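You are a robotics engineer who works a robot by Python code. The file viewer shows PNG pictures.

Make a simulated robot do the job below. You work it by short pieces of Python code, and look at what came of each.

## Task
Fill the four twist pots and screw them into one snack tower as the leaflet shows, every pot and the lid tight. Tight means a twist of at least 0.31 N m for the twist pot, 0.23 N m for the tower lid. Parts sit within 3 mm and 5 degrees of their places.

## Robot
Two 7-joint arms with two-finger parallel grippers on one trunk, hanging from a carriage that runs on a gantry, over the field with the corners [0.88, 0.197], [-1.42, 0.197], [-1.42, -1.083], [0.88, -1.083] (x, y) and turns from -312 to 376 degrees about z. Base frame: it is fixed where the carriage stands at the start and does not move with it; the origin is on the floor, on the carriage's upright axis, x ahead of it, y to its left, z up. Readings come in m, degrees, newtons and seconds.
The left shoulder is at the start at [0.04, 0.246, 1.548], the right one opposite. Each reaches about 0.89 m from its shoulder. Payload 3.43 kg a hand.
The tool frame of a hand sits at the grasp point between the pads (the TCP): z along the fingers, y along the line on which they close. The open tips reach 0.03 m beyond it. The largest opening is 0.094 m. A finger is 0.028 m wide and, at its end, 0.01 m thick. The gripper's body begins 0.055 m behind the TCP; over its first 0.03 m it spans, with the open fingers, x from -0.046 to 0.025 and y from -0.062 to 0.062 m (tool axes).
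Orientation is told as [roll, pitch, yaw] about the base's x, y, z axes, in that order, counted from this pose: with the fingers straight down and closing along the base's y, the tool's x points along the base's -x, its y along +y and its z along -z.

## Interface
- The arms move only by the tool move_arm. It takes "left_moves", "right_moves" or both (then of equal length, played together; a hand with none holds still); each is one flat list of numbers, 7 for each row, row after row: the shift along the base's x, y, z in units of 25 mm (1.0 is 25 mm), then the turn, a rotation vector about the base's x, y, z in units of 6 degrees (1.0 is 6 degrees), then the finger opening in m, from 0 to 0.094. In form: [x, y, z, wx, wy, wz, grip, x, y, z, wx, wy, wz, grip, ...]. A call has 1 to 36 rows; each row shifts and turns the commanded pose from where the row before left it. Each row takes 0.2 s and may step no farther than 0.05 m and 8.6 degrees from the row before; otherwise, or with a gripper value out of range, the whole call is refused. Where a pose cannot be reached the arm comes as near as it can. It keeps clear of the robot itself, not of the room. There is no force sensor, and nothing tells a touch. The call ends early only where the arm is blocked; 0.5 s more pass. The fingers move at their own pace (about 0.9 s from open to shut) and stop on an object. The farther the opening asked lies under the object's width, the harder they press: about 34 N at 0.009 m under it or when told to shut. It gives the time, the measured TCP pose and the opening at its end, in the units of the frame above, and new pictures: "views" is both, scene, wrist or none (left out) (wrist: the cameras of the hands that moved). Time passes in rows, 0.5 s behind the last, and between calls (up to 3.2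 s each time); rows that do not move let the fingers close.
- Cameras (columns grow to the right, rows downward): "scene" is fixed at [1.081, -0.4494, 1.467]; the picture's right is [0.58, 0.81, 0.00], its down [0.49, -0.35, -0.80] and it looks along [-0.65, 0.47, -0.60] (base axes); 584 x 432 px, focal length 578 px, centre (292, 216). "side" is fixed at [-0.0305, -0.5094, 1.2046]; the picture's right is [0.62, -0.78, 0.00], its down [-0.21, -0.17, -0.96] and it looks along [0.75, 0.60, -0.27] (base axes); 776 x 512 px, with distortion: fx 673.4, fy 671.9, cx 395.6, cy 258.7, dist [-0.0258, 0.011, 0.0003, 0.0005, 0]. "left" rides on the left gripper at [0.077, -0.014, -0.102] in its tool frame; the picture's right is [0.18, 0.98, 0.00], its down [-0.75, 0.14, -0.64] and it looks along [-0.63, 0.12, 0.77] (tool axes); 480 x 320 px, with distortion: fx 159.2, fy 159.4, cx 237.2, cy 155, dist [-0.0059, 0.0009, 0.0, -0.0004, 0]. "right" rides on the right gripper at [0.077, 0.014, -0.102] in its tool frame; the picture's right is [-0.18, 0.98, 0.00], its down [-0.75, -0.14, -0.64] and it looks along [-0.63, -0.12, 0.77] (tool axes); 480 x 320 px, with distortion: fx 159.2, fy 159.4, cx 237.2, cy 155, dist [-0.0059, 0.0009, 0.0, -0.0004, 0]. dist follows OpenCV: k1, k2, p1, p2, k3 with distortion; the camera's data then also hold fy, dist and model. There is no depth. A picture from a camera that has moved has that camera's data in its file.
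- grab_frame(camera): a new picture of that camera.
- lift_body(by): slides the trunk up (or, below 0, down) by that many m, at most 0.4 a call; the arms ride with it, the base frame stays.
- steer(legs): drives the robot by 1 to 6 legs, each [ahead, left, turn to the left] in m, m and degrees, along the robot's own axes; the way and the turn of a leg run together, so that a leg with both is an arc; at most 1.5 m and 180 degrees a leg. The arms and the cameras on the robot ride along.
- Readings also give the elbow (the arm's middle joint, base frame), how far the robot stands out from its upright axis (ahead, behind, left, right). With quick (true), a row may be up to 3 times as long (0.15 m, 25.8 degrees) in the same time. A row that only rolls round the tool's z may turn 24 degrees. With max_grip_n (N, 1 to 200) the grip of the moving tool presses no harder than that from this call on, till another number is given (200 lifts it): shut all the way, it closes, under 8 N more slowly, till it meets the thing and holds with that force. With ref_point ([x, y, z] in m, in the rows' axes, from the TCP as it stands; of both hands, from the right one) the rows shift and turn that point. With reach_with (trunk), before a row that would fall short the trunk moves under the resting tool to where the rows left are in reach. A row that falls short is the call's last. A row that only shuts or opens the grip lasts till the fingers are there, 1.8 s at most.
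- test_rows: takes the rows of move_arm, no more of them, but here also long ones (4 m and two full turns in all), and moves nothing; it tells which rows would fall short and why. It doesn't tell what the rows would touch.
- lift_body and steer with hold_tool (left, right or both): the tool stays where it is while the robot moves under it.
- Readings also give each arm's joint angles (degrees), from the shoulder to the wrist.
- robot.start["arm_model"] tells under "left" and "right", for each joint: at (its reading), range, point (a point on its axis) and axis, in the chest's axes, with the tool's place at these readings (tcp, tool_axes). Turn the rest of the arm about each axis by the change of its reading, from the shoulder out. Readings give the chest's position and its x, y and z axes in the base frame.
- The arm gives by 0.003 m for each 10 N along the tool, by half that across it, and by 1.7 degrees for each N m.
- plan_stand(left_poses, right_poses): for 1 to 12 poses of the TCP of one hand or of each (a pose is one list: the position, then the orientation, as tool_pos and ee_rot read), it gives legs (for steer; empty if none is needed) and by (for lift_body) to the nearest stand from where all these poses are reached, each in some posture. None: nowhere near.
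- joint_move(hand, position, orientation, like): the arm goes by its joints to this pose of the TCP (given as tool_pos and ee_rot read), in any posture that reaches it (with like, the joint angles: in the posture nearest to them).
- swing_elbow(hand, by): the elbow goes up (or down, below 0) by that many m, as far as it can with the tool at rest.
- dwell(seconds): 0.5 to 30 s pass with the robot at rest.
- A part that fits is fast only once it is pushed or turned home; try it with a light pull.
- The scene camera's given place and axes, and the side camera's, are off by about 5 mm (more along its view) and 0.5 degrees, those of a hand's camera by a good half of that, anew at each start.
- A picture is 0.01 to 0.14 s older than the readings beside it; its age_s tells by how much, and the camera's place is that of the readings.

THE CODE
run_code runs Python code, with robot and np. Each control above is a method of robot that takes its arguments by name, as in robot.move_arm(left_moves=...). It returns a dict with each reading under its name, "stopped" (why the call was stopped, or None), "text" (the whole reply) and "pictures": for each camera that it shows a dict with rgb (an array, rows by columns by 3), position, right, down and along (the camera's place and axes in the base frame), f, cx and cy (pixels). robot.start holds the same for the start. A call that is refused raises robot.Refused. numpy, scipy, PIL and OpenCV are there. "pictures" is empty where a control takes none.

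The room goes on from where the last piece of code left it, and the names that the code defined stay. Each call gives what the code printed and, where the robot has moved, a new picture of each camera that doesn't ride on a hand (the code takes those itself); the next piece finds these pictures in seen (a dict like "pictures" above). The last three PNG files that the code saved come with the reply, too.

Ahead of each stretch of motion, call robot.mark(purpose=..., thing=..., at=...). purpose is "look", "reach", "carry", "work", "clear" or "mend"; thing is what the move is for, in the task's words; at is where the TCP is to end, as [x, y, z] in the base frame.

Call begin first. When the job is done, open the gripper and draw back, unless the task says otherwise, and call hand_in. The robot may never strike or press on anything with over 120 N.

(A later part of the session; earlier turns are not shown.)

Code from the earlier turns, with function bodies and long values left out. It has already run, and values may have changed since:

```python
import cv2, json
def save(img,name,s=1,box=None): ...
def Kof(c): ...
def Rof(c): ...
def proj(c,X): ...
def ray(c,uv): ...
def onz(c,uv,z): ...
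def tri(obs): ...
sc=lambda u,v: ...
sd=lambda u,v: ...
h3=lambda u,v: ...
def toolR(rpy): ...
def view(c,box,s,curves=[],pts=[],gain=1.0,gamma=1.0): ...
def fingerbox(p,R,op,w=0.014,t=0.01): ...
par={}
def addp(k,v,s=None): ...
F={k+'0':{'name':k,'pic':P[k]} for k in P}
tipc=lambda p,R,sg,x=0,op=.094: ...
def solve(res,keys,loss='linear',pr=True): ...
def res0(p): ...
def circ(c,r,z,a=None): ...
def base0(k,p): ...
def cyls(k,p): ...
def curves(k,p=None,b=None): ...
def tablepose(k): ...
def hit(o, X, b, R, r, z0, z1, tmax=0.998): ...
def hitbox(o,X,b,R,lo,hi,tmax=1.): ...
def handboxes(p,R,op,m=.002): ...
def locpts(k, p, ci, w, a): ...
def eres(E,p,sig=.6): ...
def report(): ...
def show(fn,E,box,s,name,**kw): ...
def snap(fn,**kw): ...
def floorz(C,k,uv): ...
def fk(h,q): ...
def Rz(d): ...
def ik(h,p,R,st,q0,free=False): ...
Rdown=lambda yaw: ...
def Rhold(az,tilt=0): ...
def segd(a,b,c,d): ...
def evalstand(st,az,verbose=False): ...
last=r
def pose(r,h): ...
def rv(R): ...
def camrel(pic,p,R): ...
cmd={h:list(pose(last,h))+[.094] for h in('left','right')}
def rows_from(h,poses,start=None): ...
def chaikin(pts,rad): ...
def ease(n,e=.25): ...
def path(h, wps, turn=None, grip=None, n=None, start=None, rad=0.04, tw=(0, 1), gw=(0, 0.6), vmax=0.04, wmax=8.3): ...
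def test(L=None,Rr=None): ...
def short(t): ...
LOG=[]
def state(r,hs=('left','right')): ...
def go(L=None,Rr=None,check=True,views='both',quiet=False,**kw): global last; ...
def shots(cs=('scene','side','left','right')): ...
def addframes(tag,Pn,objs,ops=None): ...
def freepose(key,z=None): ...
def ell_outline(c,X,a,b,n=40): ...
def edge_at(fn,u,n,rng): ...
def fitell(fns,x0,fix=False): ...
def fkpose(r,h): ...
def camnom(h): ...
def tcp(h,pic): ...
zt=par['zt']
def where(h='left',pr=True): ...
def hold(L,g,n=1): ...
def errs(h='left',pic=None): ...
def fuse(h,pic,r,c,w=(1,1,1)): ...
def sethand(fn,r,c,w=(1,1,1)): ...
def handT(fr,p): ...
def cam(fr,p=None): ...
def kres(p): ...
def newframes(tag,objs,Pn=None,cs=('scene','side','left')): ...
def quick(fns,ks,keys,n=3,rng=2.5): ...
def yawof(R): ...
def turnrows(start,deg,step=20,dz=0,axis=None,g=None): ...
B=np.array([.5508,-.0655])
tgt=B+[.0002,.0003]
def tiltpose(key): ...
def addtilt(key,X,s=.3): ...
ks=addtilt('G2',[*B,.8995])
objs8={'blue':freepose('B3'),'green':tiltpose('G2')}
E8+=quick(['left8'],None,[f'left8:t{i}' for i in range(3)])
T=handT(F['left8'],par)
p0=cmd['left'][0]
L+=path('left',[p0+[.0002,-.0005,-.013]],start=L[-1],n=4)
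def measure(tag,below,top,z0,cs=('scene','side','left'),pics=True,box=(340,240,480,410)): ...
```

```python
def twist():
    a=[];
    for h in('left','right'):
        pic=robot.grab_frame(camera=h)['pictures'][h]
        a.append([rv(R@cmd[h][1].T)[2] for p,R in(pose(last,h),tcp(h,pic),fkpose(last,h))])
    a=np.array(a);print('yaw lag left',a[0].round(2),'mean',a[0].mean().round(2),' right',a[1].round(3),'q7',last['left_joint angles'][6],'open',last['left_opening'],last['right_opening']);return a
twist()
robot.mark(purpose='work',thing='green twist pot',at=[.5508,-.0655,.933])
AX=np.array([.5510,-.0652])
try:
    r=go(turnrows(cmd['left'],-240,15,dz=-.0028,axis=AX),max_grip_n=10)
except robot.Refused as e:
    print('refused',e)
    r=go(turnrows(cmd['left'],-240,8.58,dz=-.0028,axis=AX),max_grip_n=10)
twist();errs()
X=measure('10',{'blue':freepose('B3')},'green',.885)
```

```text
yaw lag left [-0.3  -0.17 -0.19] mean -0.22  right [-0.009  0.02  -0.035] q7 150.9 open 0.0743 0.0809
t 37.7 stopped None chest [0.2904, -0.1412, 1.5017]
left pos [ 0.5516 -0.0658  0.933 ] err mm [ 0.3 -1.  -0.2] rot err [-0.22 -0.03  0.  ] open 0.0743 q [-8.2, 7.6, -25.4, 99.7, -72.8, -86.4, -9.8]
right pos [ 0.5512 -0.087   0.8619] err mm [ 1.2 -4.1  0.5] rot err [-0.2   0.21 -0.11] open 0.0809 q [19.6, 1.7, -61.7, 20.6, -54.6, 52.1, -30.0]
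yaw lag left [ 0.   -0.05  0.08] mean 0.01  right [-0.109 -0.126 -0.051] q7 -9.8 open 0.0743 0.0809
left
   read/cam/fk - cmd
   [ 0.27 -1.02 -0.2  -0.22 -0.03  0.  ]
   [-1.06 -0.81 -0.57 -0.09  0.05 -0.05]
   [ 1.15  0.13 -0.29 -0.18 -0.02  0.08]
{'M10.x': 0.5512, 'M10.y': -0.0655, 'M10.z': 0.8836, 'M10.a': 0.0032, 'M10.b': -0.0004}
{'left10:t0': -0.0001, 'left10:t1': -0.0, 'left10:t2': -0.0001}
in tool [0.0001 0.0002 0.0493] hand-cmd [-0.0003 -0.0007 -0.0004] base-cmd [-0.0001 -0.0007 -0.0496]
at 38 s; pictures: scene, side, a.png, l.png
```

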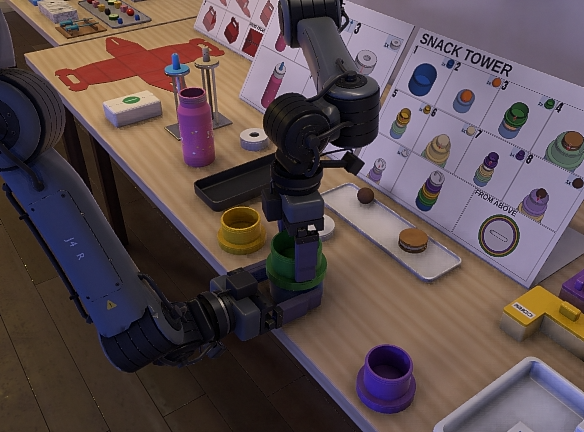

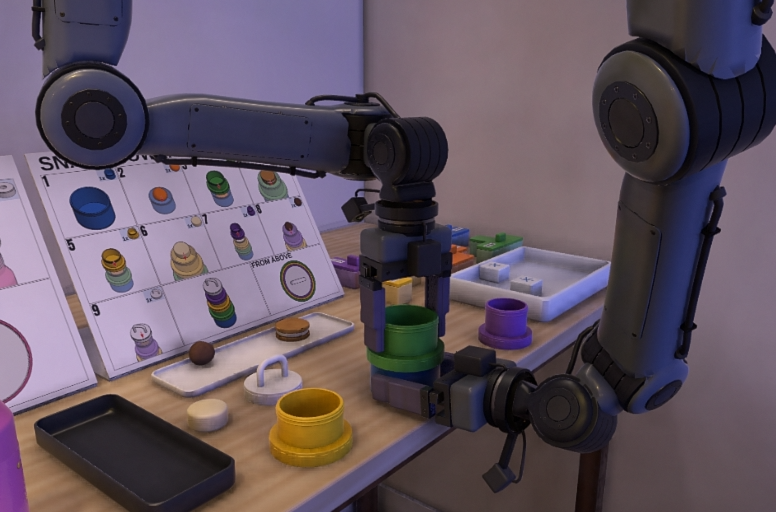

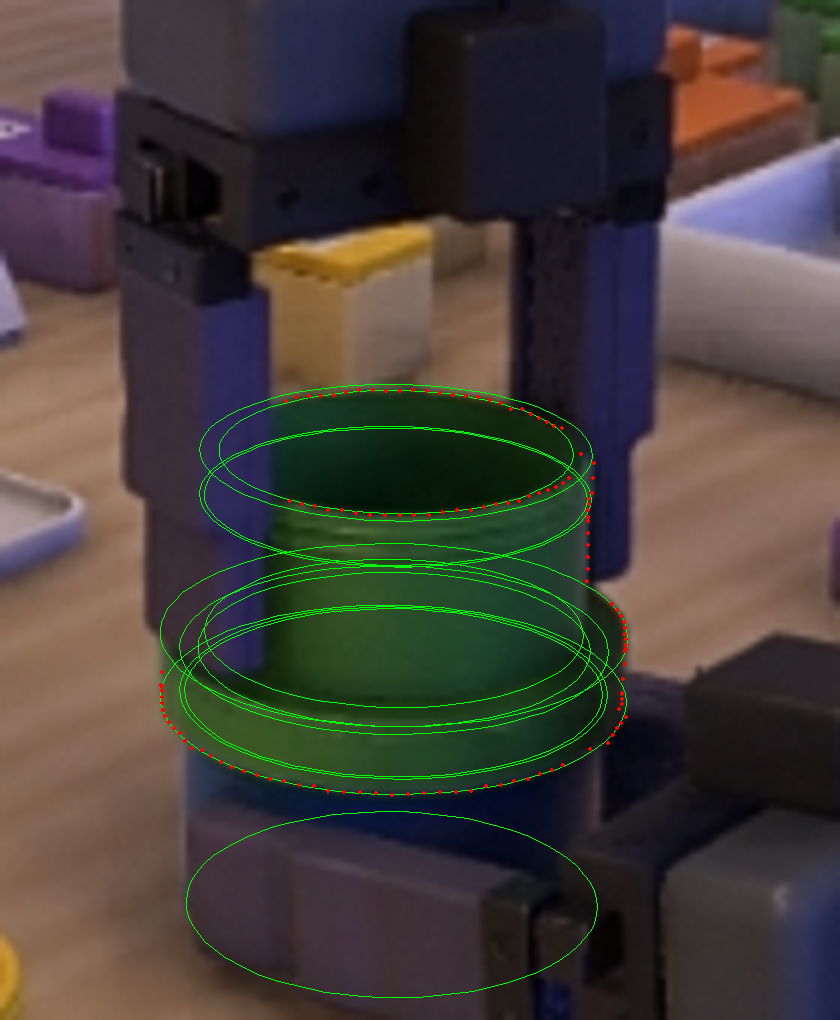

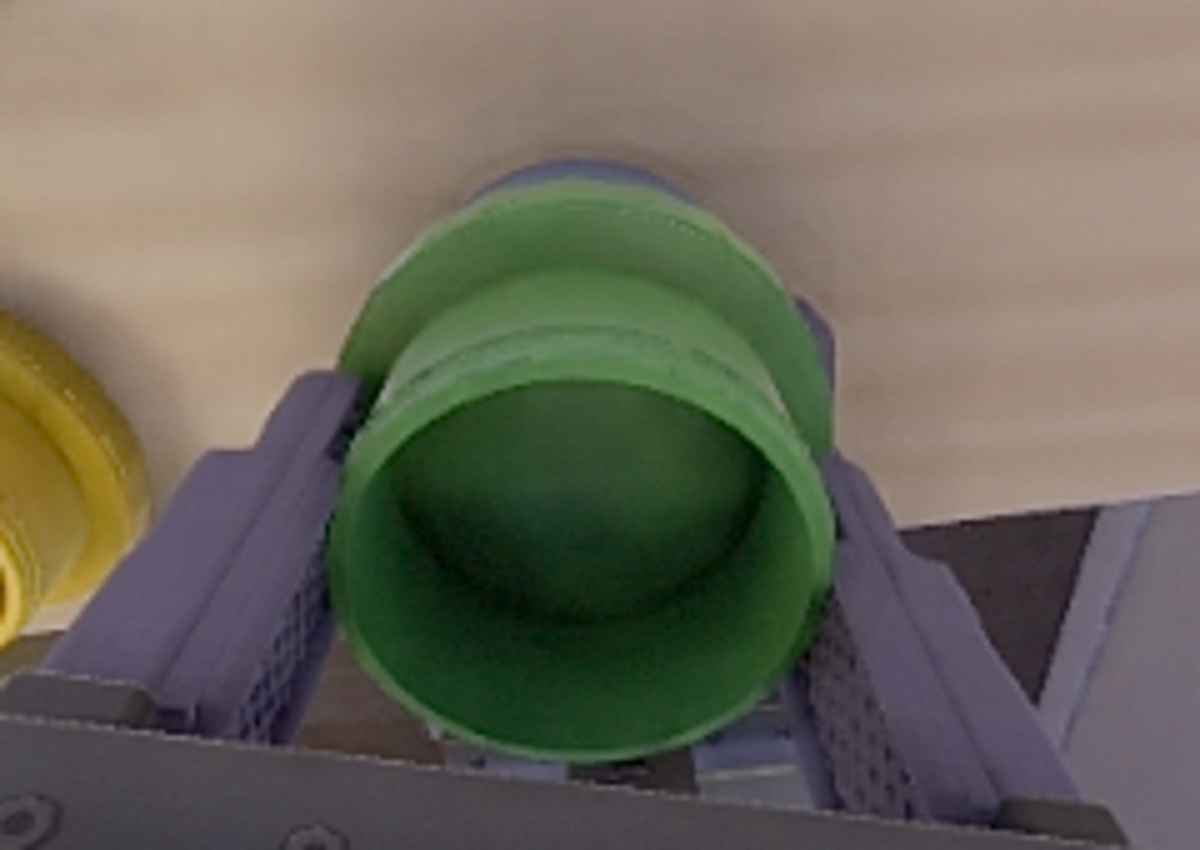

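```python
r=go(turnrows(cmd['left'],-48,12,dz=-.0006,axis=AX),quiet=True)
twist();errs()
X=measure('11',{'blue':freepose('B3')},'green',.883)
```

```text
yaw lag left [ 0.    0.05 -0.02] mean 0.01  right [-0.004  0.028 -0.057] q7 -61.5 open 0.0743 0.0809
left
   read/cam/fk - cmd
   [ 0.16 -0.04 -0.7   0.17 -0.15  0.  ]
   [-0.52 -1.97 -0.33  0.24 -0.13  0.05]
   [ 0.36 -0.52 -0.31  0.2  -0.13 -0.02]
{'M11.x': 0.5507, 'M11.y': -0.0663, 'M11.z': 0.8833, 'M11.a': 0.0035, 'M11.b': -0.0028}
{'left11:t0': -0.0008, 'left11:t1': -0.0005, 'left11:t2': 0.0002}
in tool [-0.0001  0.0002  0.0492] hand-cmd [-0.0009 -0.0011 -0.0002] base-cmd [-0.0008 -0.0012 -0.0493]
at 39 s; pictures: scene, side, a.png, l.png
```

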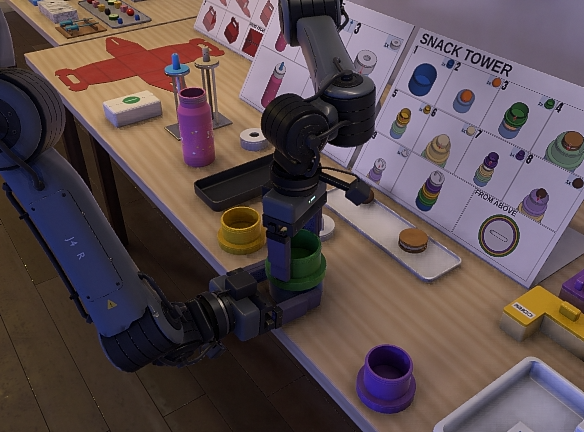

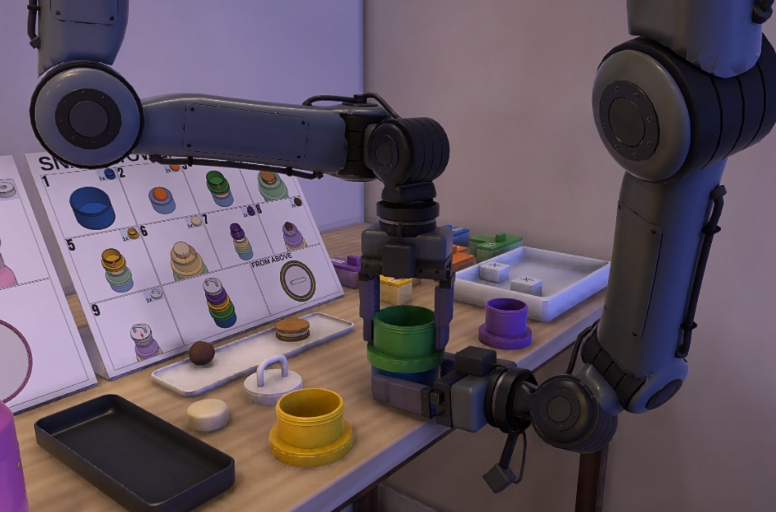

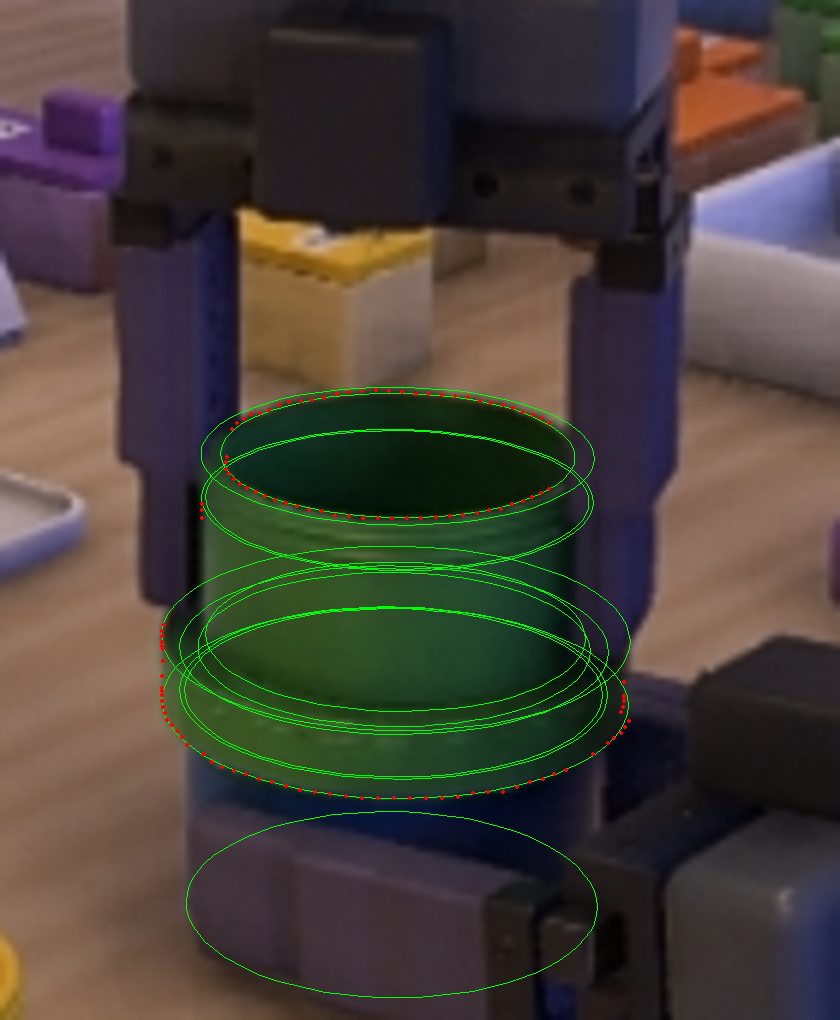

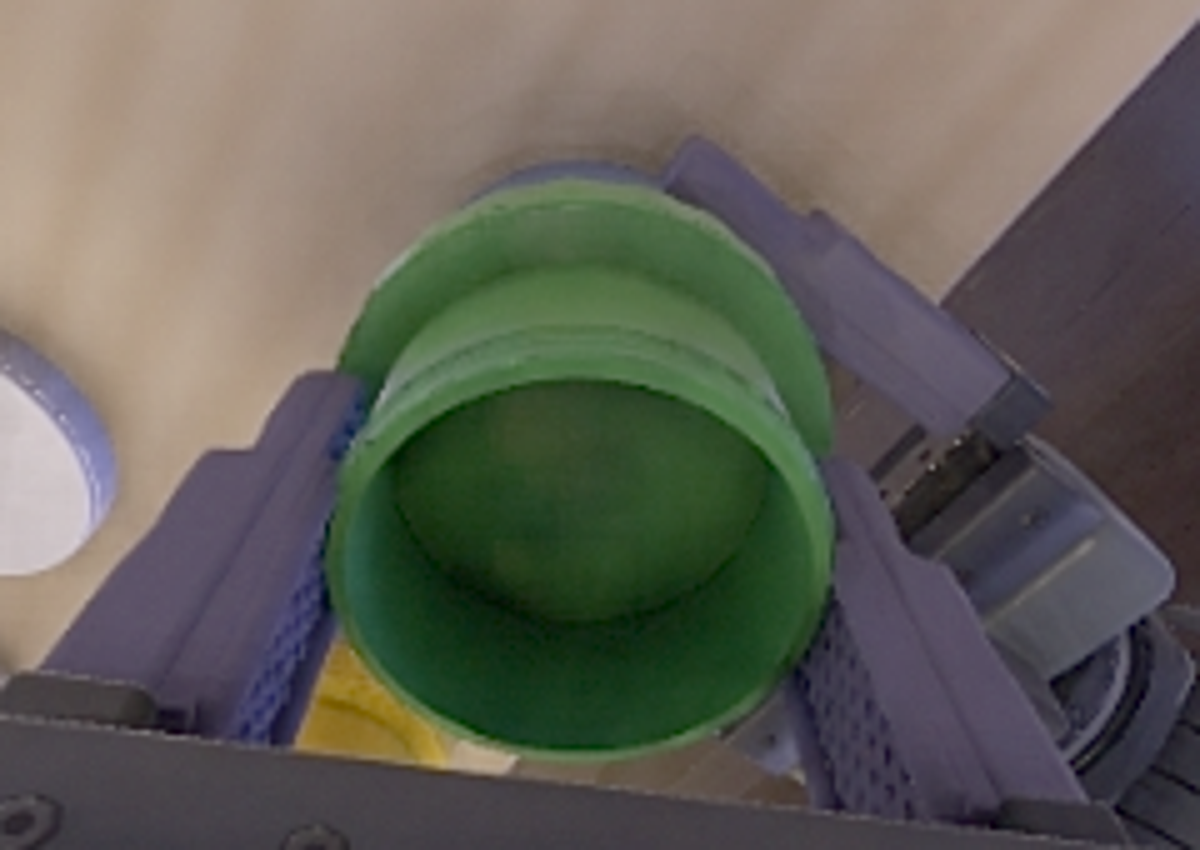

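```python
r=go(turnrows(cmd['left'],-48,12,dz=-.001,axis=AX),quiet=True)
twist();errs()
X=measure('12',{'blue':freepose('B3')},'green',.883)
```

```text
yaw lag left [ 0.   -0.15 -0.11] mean -0.09  right [-0.104  0.042 -0.016] q7 -108.0 open 0.0743 0.0809
left
   read/cam/fk - cmd
   [ 0.31  0.58 -0.2   0.23 -0.22  0.  ]
   [-0.02 -1.41  0.52  0.2  -0.11 -0.15]
   [ 0.48 -0.01  0.01  0.22 -0.14 -0.11]
{'M12.x': 0.5507, 'M12.y': -0.066, 'M12.z': 0.8827, 'M12.a': 0.0026, 'M12.b': -0.0005}
{'left12:t0': -0.0007, 'left12:t1': -0.0002, 'left12:t2': 0.0001}
in tool [-0.0002  0.0002  0.0491] hand-cmd [-0.0006 -0.0005  0.0003] base-cmd [-0.0007 -0.0004 -0.0489]
at 40 s; pictures: scene, side, a.png, l.png
```

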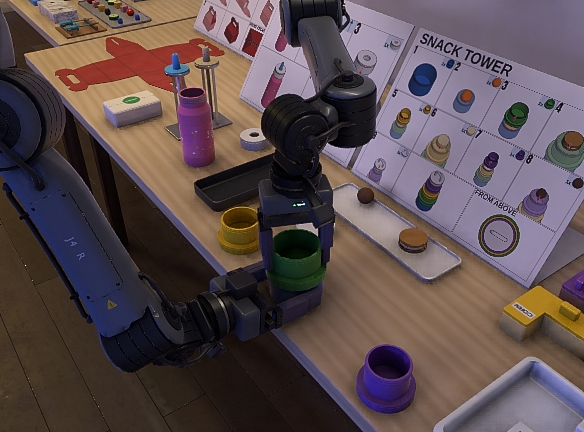

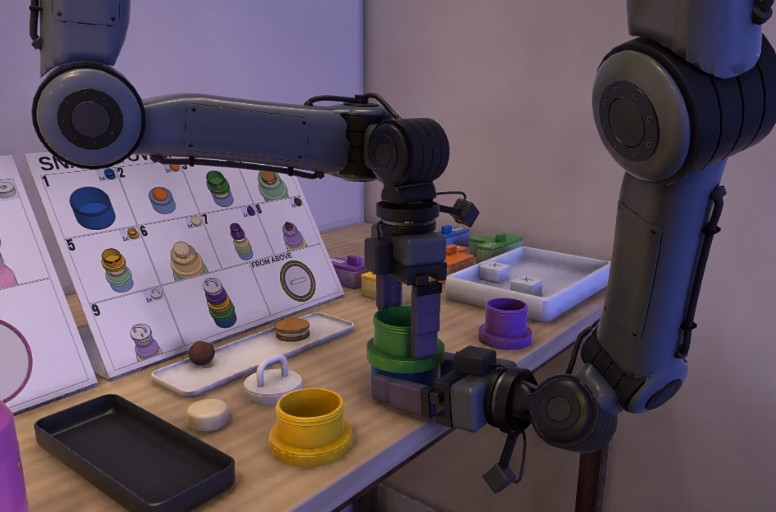

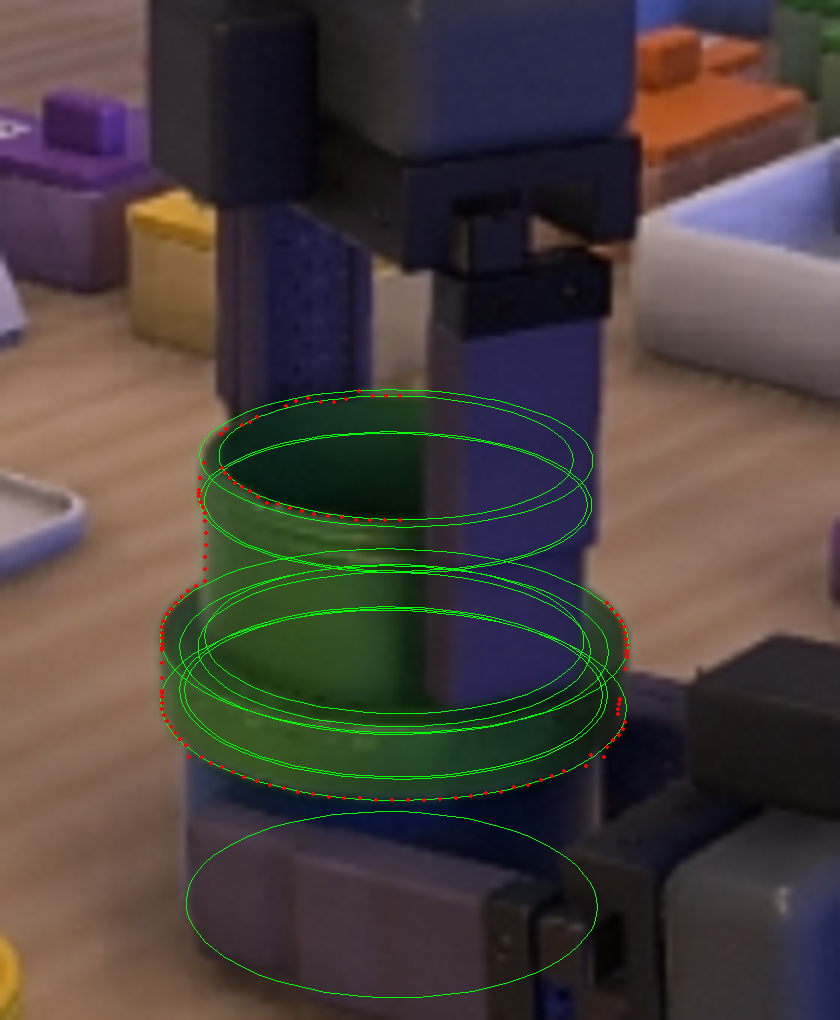

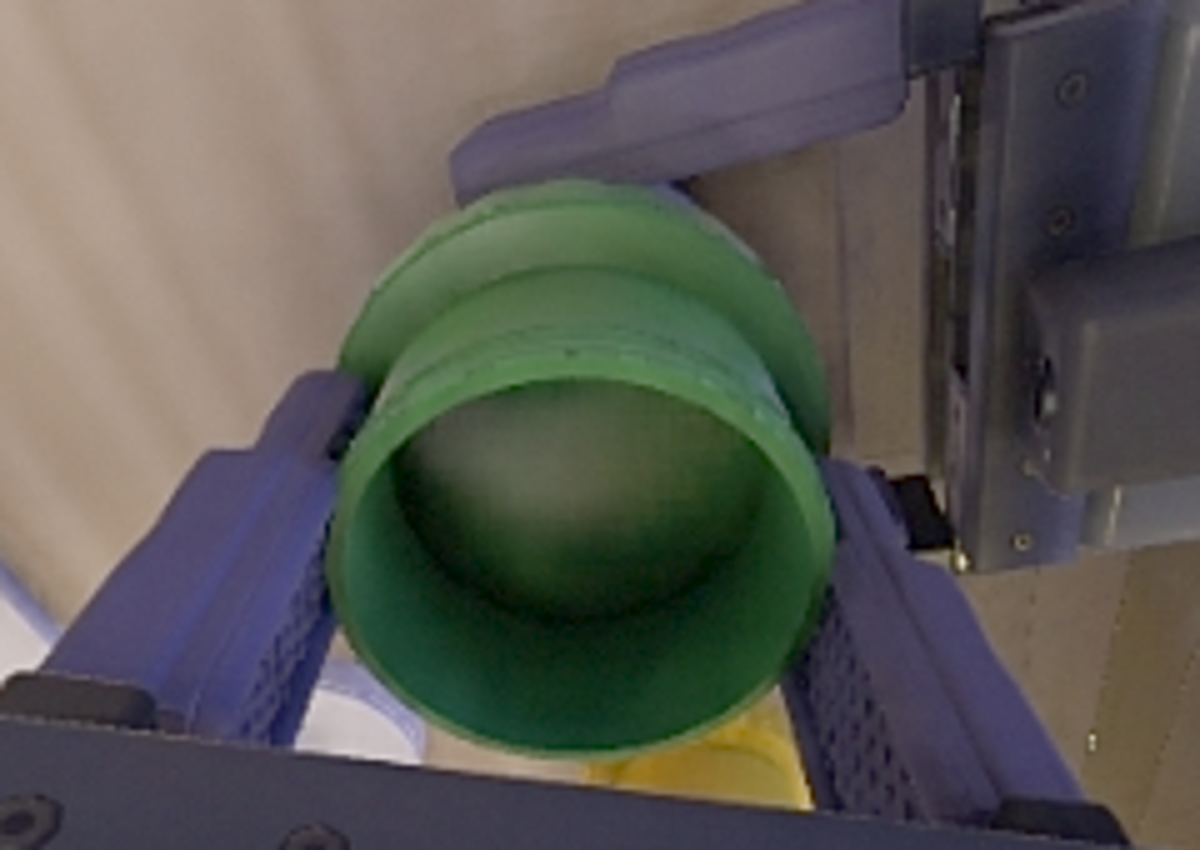

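```python
r=go(turnrows(cmd['left'],-48,12,dz=-.0006,axis=AX),quiet=True)
twist();errs()
X=measure('13',{'blue':freepose('B3')},'green',.882)
```

```text
yaw lag left [0.7  0.67 0.63] mean 0.67  right [-0.804 -0.776 -0.761] q7 -151.8 open 0.0749 0.08
left
   read/cam/fk - cmd
   [ 0.52 -0.96  0.4  -0.19 -0.06  0.7 ]
   [ 1.45 -1.34  1.32 -0.22 -0.03  0.67]
   [ 2.01 -1.61 -0.1  -0.22 -0.02  0.63]
{'M13.x': 0.5523, 'M13.y': -0.0683, 'M13.z': 0.8821, 'M13.a': 0.0026, 'M13.b': -0.0008}
{'left13:t0': 0.0006, 'left13:t1': -0.0002, 'left13:t2': -0.0003}
in tool [0.0014 0.0004 0.0492] hand-cmd [ 0.0013 -0.0009  0.0003] base-cmd [ 0.0014 -0.0025 -0.0489]
at 41 s; pictures: scene, side, a.png, l.png
```

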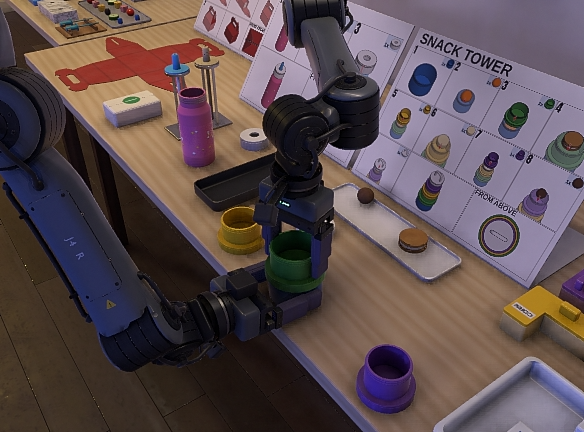

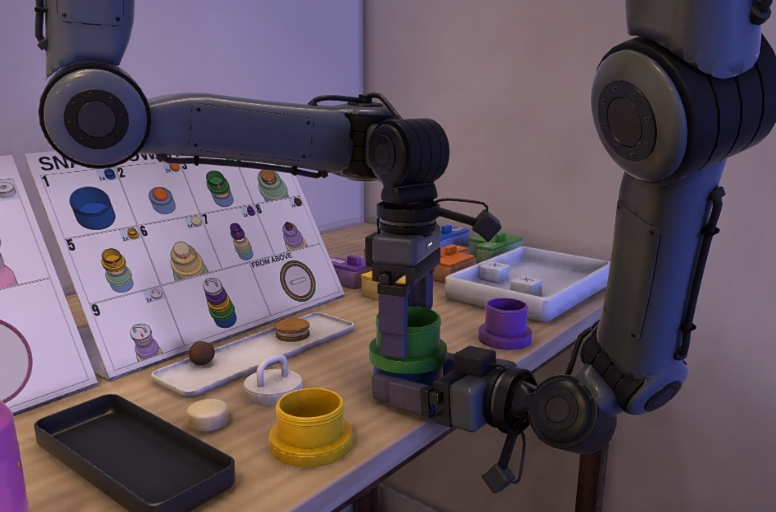

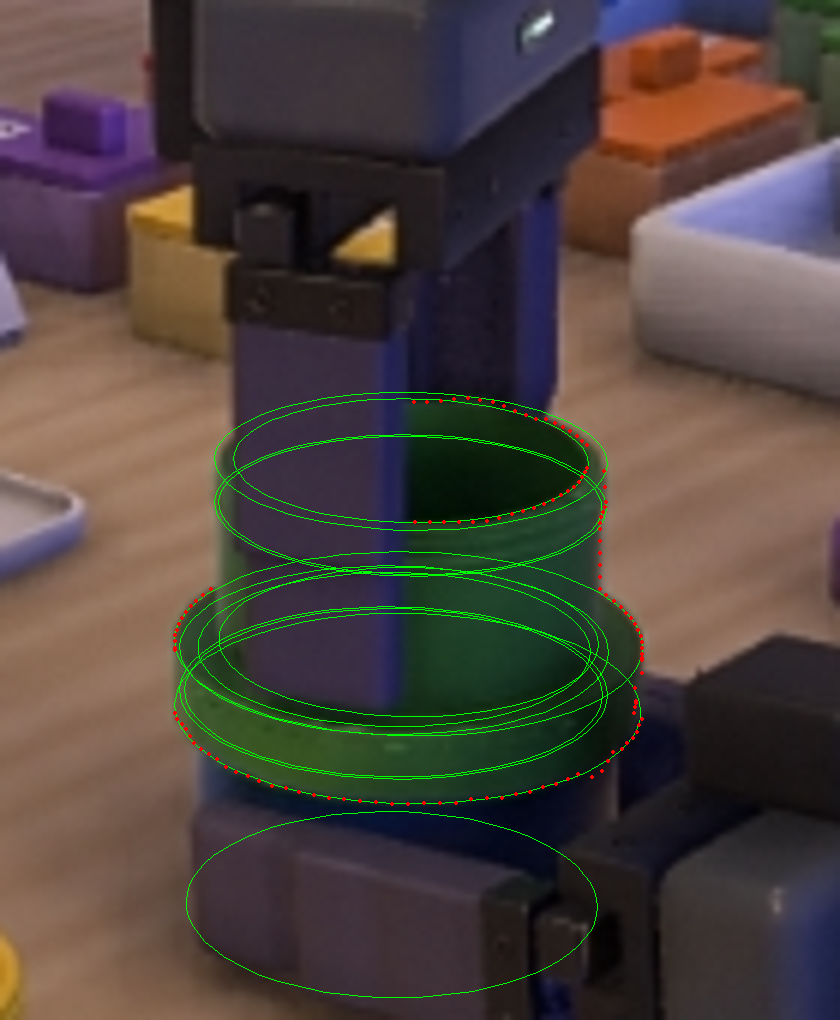

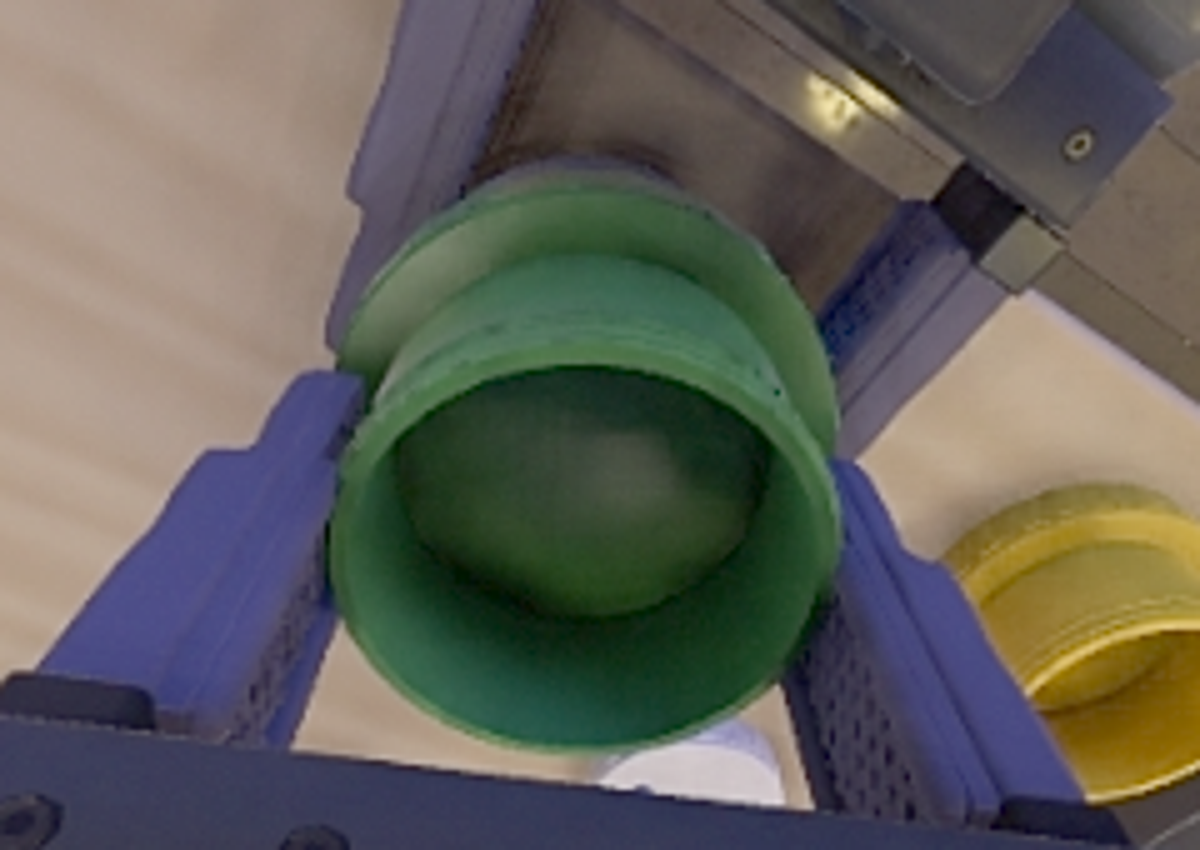

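```python
for r_,c in LOG[-6:]:
    p,R=pose(r_,'right');pf,Rf=fkpose(r_,'right');print(r_['time'],p,pf,r_['right_opening'],r_['left_opening'],r_['chest position'],r_['left_joint angles'])
print(last['text'])
ks=addtilt('B4',[.552,-.068,zt]);F['scene13']['obj']['blue']=tiltpose('B4')
E=quick(['scene13','side13'],['blue'],['B4.x','B4.y'])
view(cam(F['scene13']),(200,220,350,350),8,gamma=.6).save('a.png');view(cam(F['scene12']),(200,220,350,350),8,gamma=.6).save('b.png')
```

```text
32.5 [ 0.5511 -0.0872  0.8619] [ 0.5507 -0.0845  0.8625] 0.0809 0.0742 [0.2895, -0.141, 1.5032] [-14.7, 12.2, -39.3, 108.6, 12.3, -89.5, 138.6]
34.1 [ 0.5511 -0.0873  0.8619] [ 0.5513 -0.0853  0.8626] 0.0809 0.0743 [0.2895, -0.1411, 1.5033] [-14.3, 11.4, -41.0, 106.0, 22.3, -87.6, 150.9]
37.7 [ 0.5512 -0.087   0.8619] [ 0.5517 -0.0844  0.8618] 0.0809 0.0743 [0.2904, -0.1412, 1.5017] [-8.2, 7.6, -25.4, 99.7, -72.8, -86.4, -9.8]
38.8 [ 0.5511 -0.0863  0.8625] [ 0.5524 -0.0855  0.8619] 0.0809 0.0743 [0.2903, -0.1412, 1.5022] [-8.7, 8.2, -26.4, 100.2, -68.1, -86.6, -61.5]
39.9 [ 0.5512 -0.0859  0.8625] [ 0.5517 -0.0849  0.8618] 0.0809 0.0743 [0.2904, -0.1412, 1.5019] [-8.3, 8.3, -26.6, 99.9, -69.5, -86.4, -108.0]
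41.1 [ 0.5526 -0.0848  0.8615] [ 0.5536 -0.0856  0.8612] 0.08 0.0749 [0.2913, -0.142, 1.5022] [-7.3, 8.5, -27.0, 99.1, -72.6, -85.4, -151.8]
time: 41.1
left_tool_pos: [0.5515, -0.0667, 0.9314]
left_ee_rot: [0.0, 0.2, 107.7]
left_opening: 0.0749
left_joint angles: [-7.3, 8.5, -27.0, 99.1, -72.6, -85.4, -151.8]
left_elbow: [0.3134, 0.1417, 1.1645]
right_tool_pos: [0.5526, -0.0848, 0.8615]
right_ee_rot: [0.9, -84.8, 88.3]
right_opening: 0.08
right_joint angles: [19.4, 1.6, -61.3, 20.3, -54.2, 52.3, -30.1]
right_elbow: [0.4559, -0.3686, 1.1886]
left joints allow a turn about the tool's z of: [30.0, -360.0]
trunk travel left (down, up): [-0.736, 0.045]
robot x, y, heading: [0.2882, -0.1459, 0.0]
stands out: [0.351, 0.094, 0.351, 0.317]
chest position: [0.2913, -0.142, 1.5022]
chest axes: [[1.0, -0.0016, 0.0004], [0.0016, 1.0, -0.0001], [-0.0004, 0.0001, 1.0]]
{'B4.x': 0.5525, 'B4.y': -0.0688}
at 41 s; pictures: a.png, b.png
```

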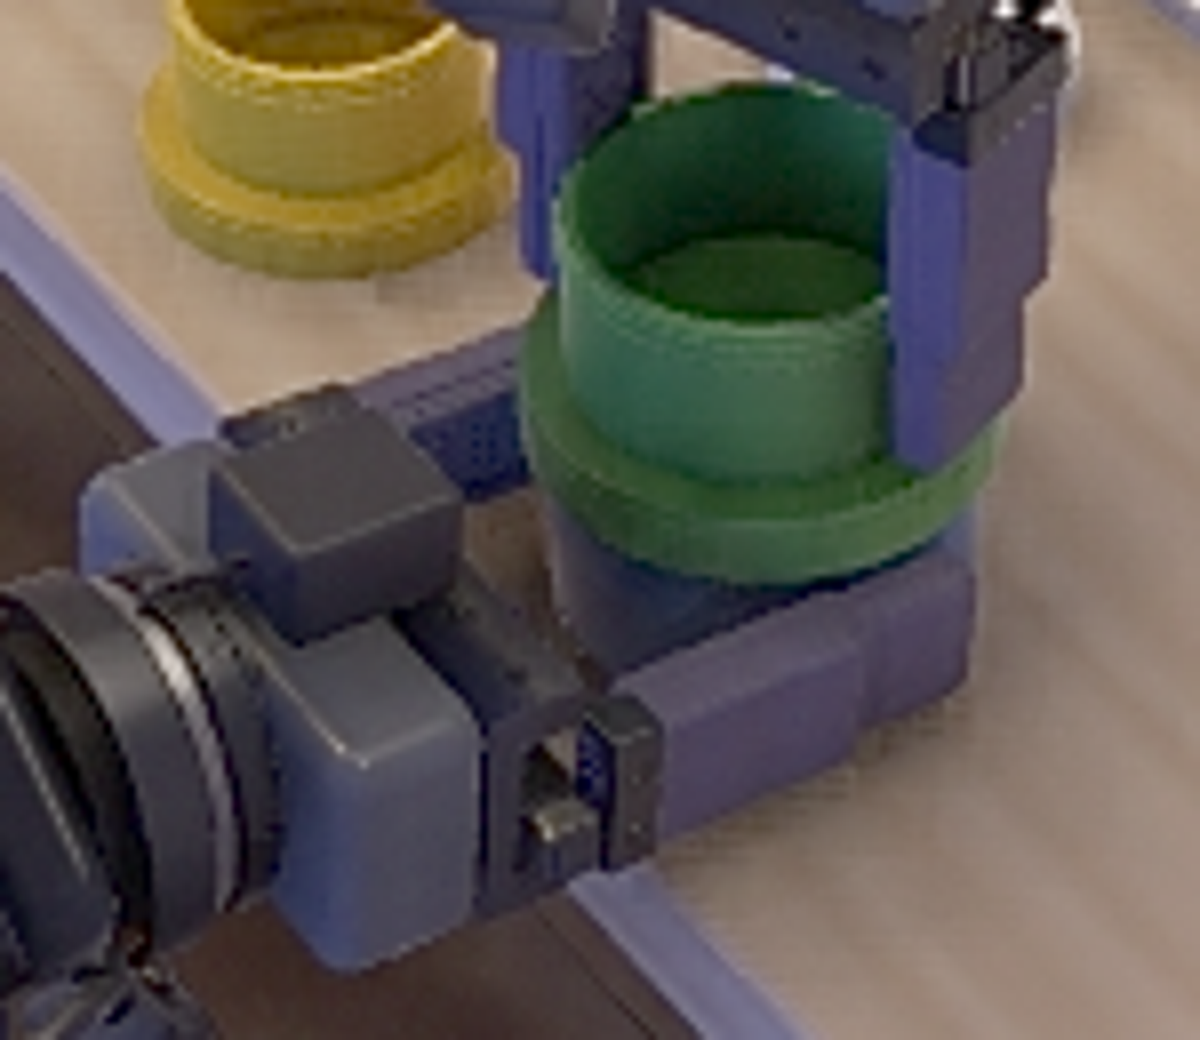

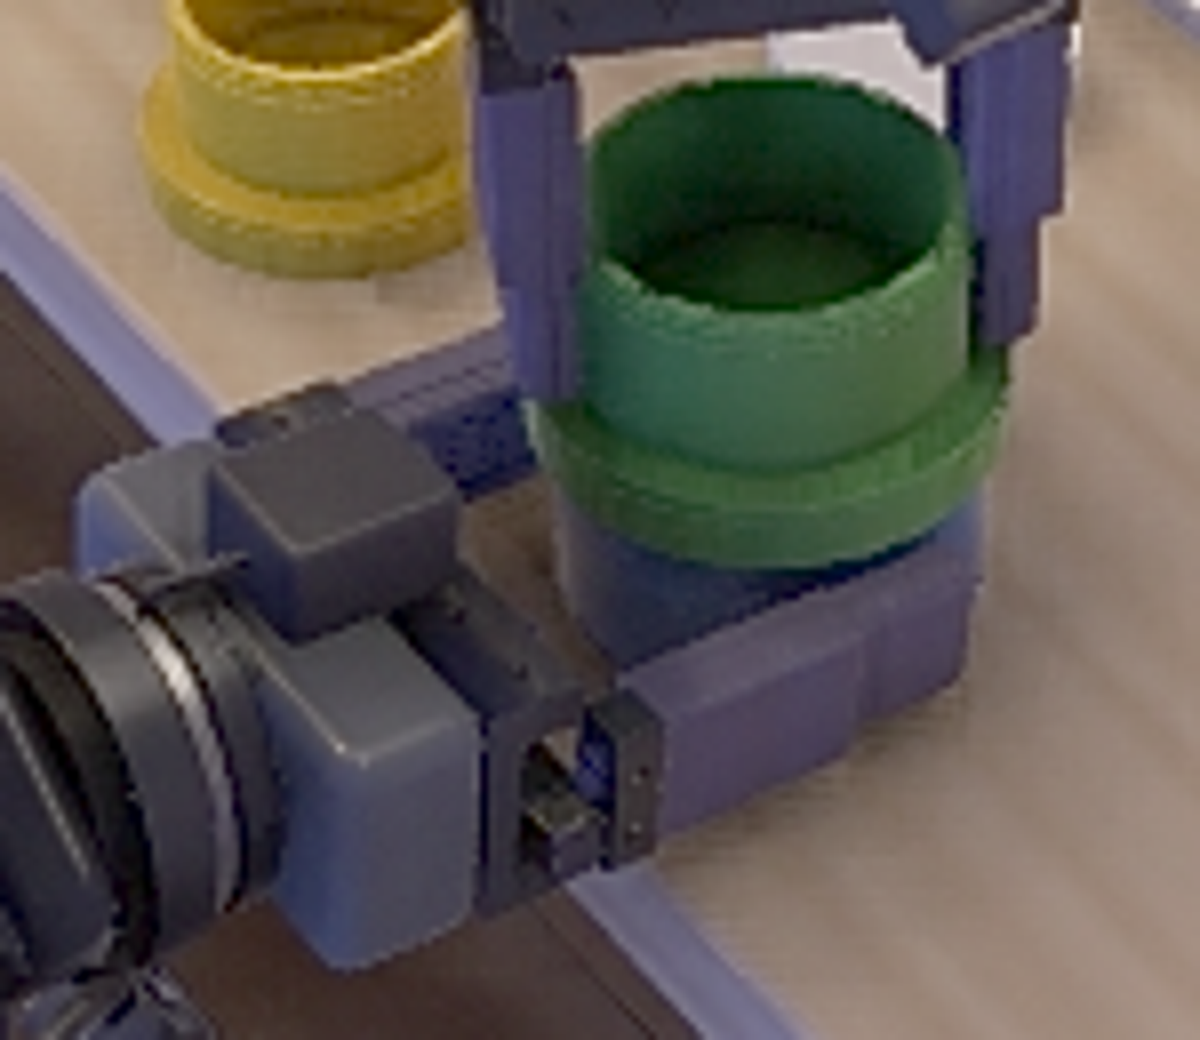

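```python
r=go(None,[tuple(cmd['right'])],max_grip_n=32,quiet=True); twist()
AX=cmd['left'][0][:2]+np.array([.0004,-.0014])
r=go(turnrows(cmd['left'],-8,4,axis=AX),max_grip_n=14,quiet=True)
twist();errs();errs('right')
X=measure('14',{'blue':freepose('B4')},'green',.882,pics=False)
```

```text
yaw lag left [0.7  0.64 0.61] mean 0.65  right [-0.802 -0.588 -0.649] q7 -151.8 open 0.0748 0.0796
yaw lag left [1.1  1.14 1.24] mean 1.16  right [-0.897 -0.917 -1.   ] q7 -154.7 open 0.0739 0.0798
left
   read/cam/fk - cmd
   [ 1.22 -1.8   0.1  -0.08 -0.12  1.1 ]
   [ 1.09 -1.21  0.8  -0.16 -0.21  1.14]
   [ 1.43 -0.94  0.12 -0.12 -0.2   1.24]
right
   read/cam/fk - cmd
   [ 1.2  -0.77  1.47 -0.1  -0.06 -0.9 ]
   [ 0.96 -1.11  0.76 -0.04 -0.05 -0.92]
   [ 3.57 -1.57 -0.18 -0.06 -0.16 -1.  ]
{'M14.x': 0.5515, 'M14.y': -0.0674, 'M14.z': 0.8822, 'M14.a': 0.0044, 'M14.b': -0.0025}
{'left14:t0': -0.0006, 'left14:t1': -0.0001, 'left14:t2': 0.0002}
in tool [0.0005 0.0001 0.0493] hand-cmd [ 0.0002 -0.0011  0.0005] base-cmd [ 0.0003 -0.0017 -0.0488]
at 43 s; pictures: scene, side
```

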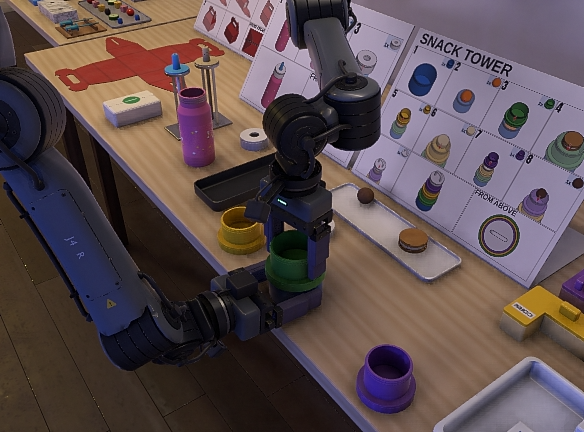

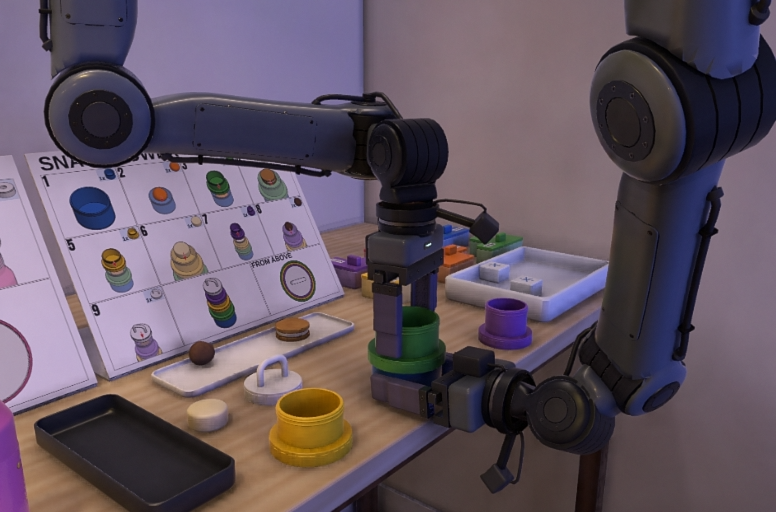

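```python
YAW=131-392
def relrows(g=.094): return [(cmd['left'][0],cmd['left'][1],g)]
def setgrip(L,g,i): return [(p,R,g if j>=i else g0) for j,(p,R,g0) in enumerate(L)]
BI=np.array([par['bisc.x'],par['bisc.y']])
p0=cmd['left'][0];L0=relrows()
L=path('left',[[p0[0],p0[1],.995],[BI[0],BI[1]-.03,.97],[*BI,.93],[*BI,.906]],[0,0,105],start=L0[-1],rad=.03,n=15)
L=setgrip(L,.068,6)
print(test(L0+L)); print([np.round(p,3) for p,R,g in L])
robot.mark(purpose='clear',thing='green twist pot',at=[float(p0[0]),float(p0[1]),.99])
r=go(L0,quiet=True)
robot.mark(purpose='reach',thing='biscuit',at=[float(BI[0]),float(BI[1]),.906])
r=go(L);YAW+=105;errs();twist()
ks=addtilt('G3',[.5515,-.0674,.8822]);addp('B4.x',.5515);addp('B4.y',-.0674)
def tableobjs(ks): return {k:tablepose(k) for k in ks}
ob={'blue':freepose('B4'),'green':tiltpose('G3'),**tableobjs(['yellow','purple','lid','bisc','cream'])}
newframes('15',ob)
E=quick(['scene15','side15'],['blue','green'],ks+['B4.x','B4.y'])
E+=quick(['left15'],['bisc'],[f'left15:t{i}' for i in range(3)])
T=handT(F['left15'],par);print('in tool',T[1].T@(base0('bisc',par)-T[0]),'hand-cmd',T[0]-cmd['left'][0])
show('side15',E,(170,260,545,480),4,'a.png');show('left15',E,(100,20,380,220),5,'l.png')
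```

```text
every row is in reach
[array([ 0.551, -0.066,  0.938]), array([ 0.551, -0.066,  0.952]), array([ 0.551, -0.065,  0.973]), array([ 0.554, -0.049,  0.991]), array([ 0.557, -0.023,  0.989]), array([0.561, 0.002, 0.986]), array([0.565, 0.027, 0.983]), array([0.568, 0.053, 0.98 ]), array([0.572, 0.078, 0.976]), array([0.575, 0.103, 0.973]), array([0.578, 0.127, 0.964]), array([0.579, 0.145, 0.946]), array([0.579, 0.155, 0.927]), array([0.579, 0.157, 0.913]), array([0.579, 0.157, 0.906])]
t 47.5 stopped None chest [0.291, -0.1419, 1.5019]
left pos [0.578  0.1563 0.9054] err mm [-0.8 -0.6 -0.6] rot err [0.18 0.08 0.2 ] open 0.0731 q [-20.5, 1.0, 14.5, 102.4, -38.5, -80.8, -131.0]
right pos [ 0.5514 -0.0854  0.8619] err mm [ 1.4 -2.5  0.5] rot err [-0.1   0.13 -0.01] open 0.0798 q [20.0, 1.5, -63.3, 20.1, -53.5, 53.5, -28.9]
left
   read/cam/fk - cmd
   [-0.83 -0.64 -0.6   0.18  0.08  0.2 ]
   [-2.51 -0.35 -0.71  0.24  0.06  0.16]
   [-0.1  -0.67 -1.08  0.22  0.1   0.06]
yaw lag left [0.2  0.16 0.06] mean 0.14  right [-0.006  0.043  0.079] q7 -131.0 open 0.0731 0.0798
{'G3.x': 0.5515, 'G3.y': -0.0679, 'G3.z': 0.8821, 'G3.a': -0.0, 'G3.b': 0.0004, 'B4.x': 0.5512, 'B4.y': -0.0689}
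{'left15:t0': -0.0009, 'left15:t1': 0.0001, 'left15:t2': -0.0001}
in tool [0.0019 0.0008 0.0613] hand-cmd [-0.002  -0.0002 -0.0006]
at 47 s; pictures: scene, side, a.png, l.png
```

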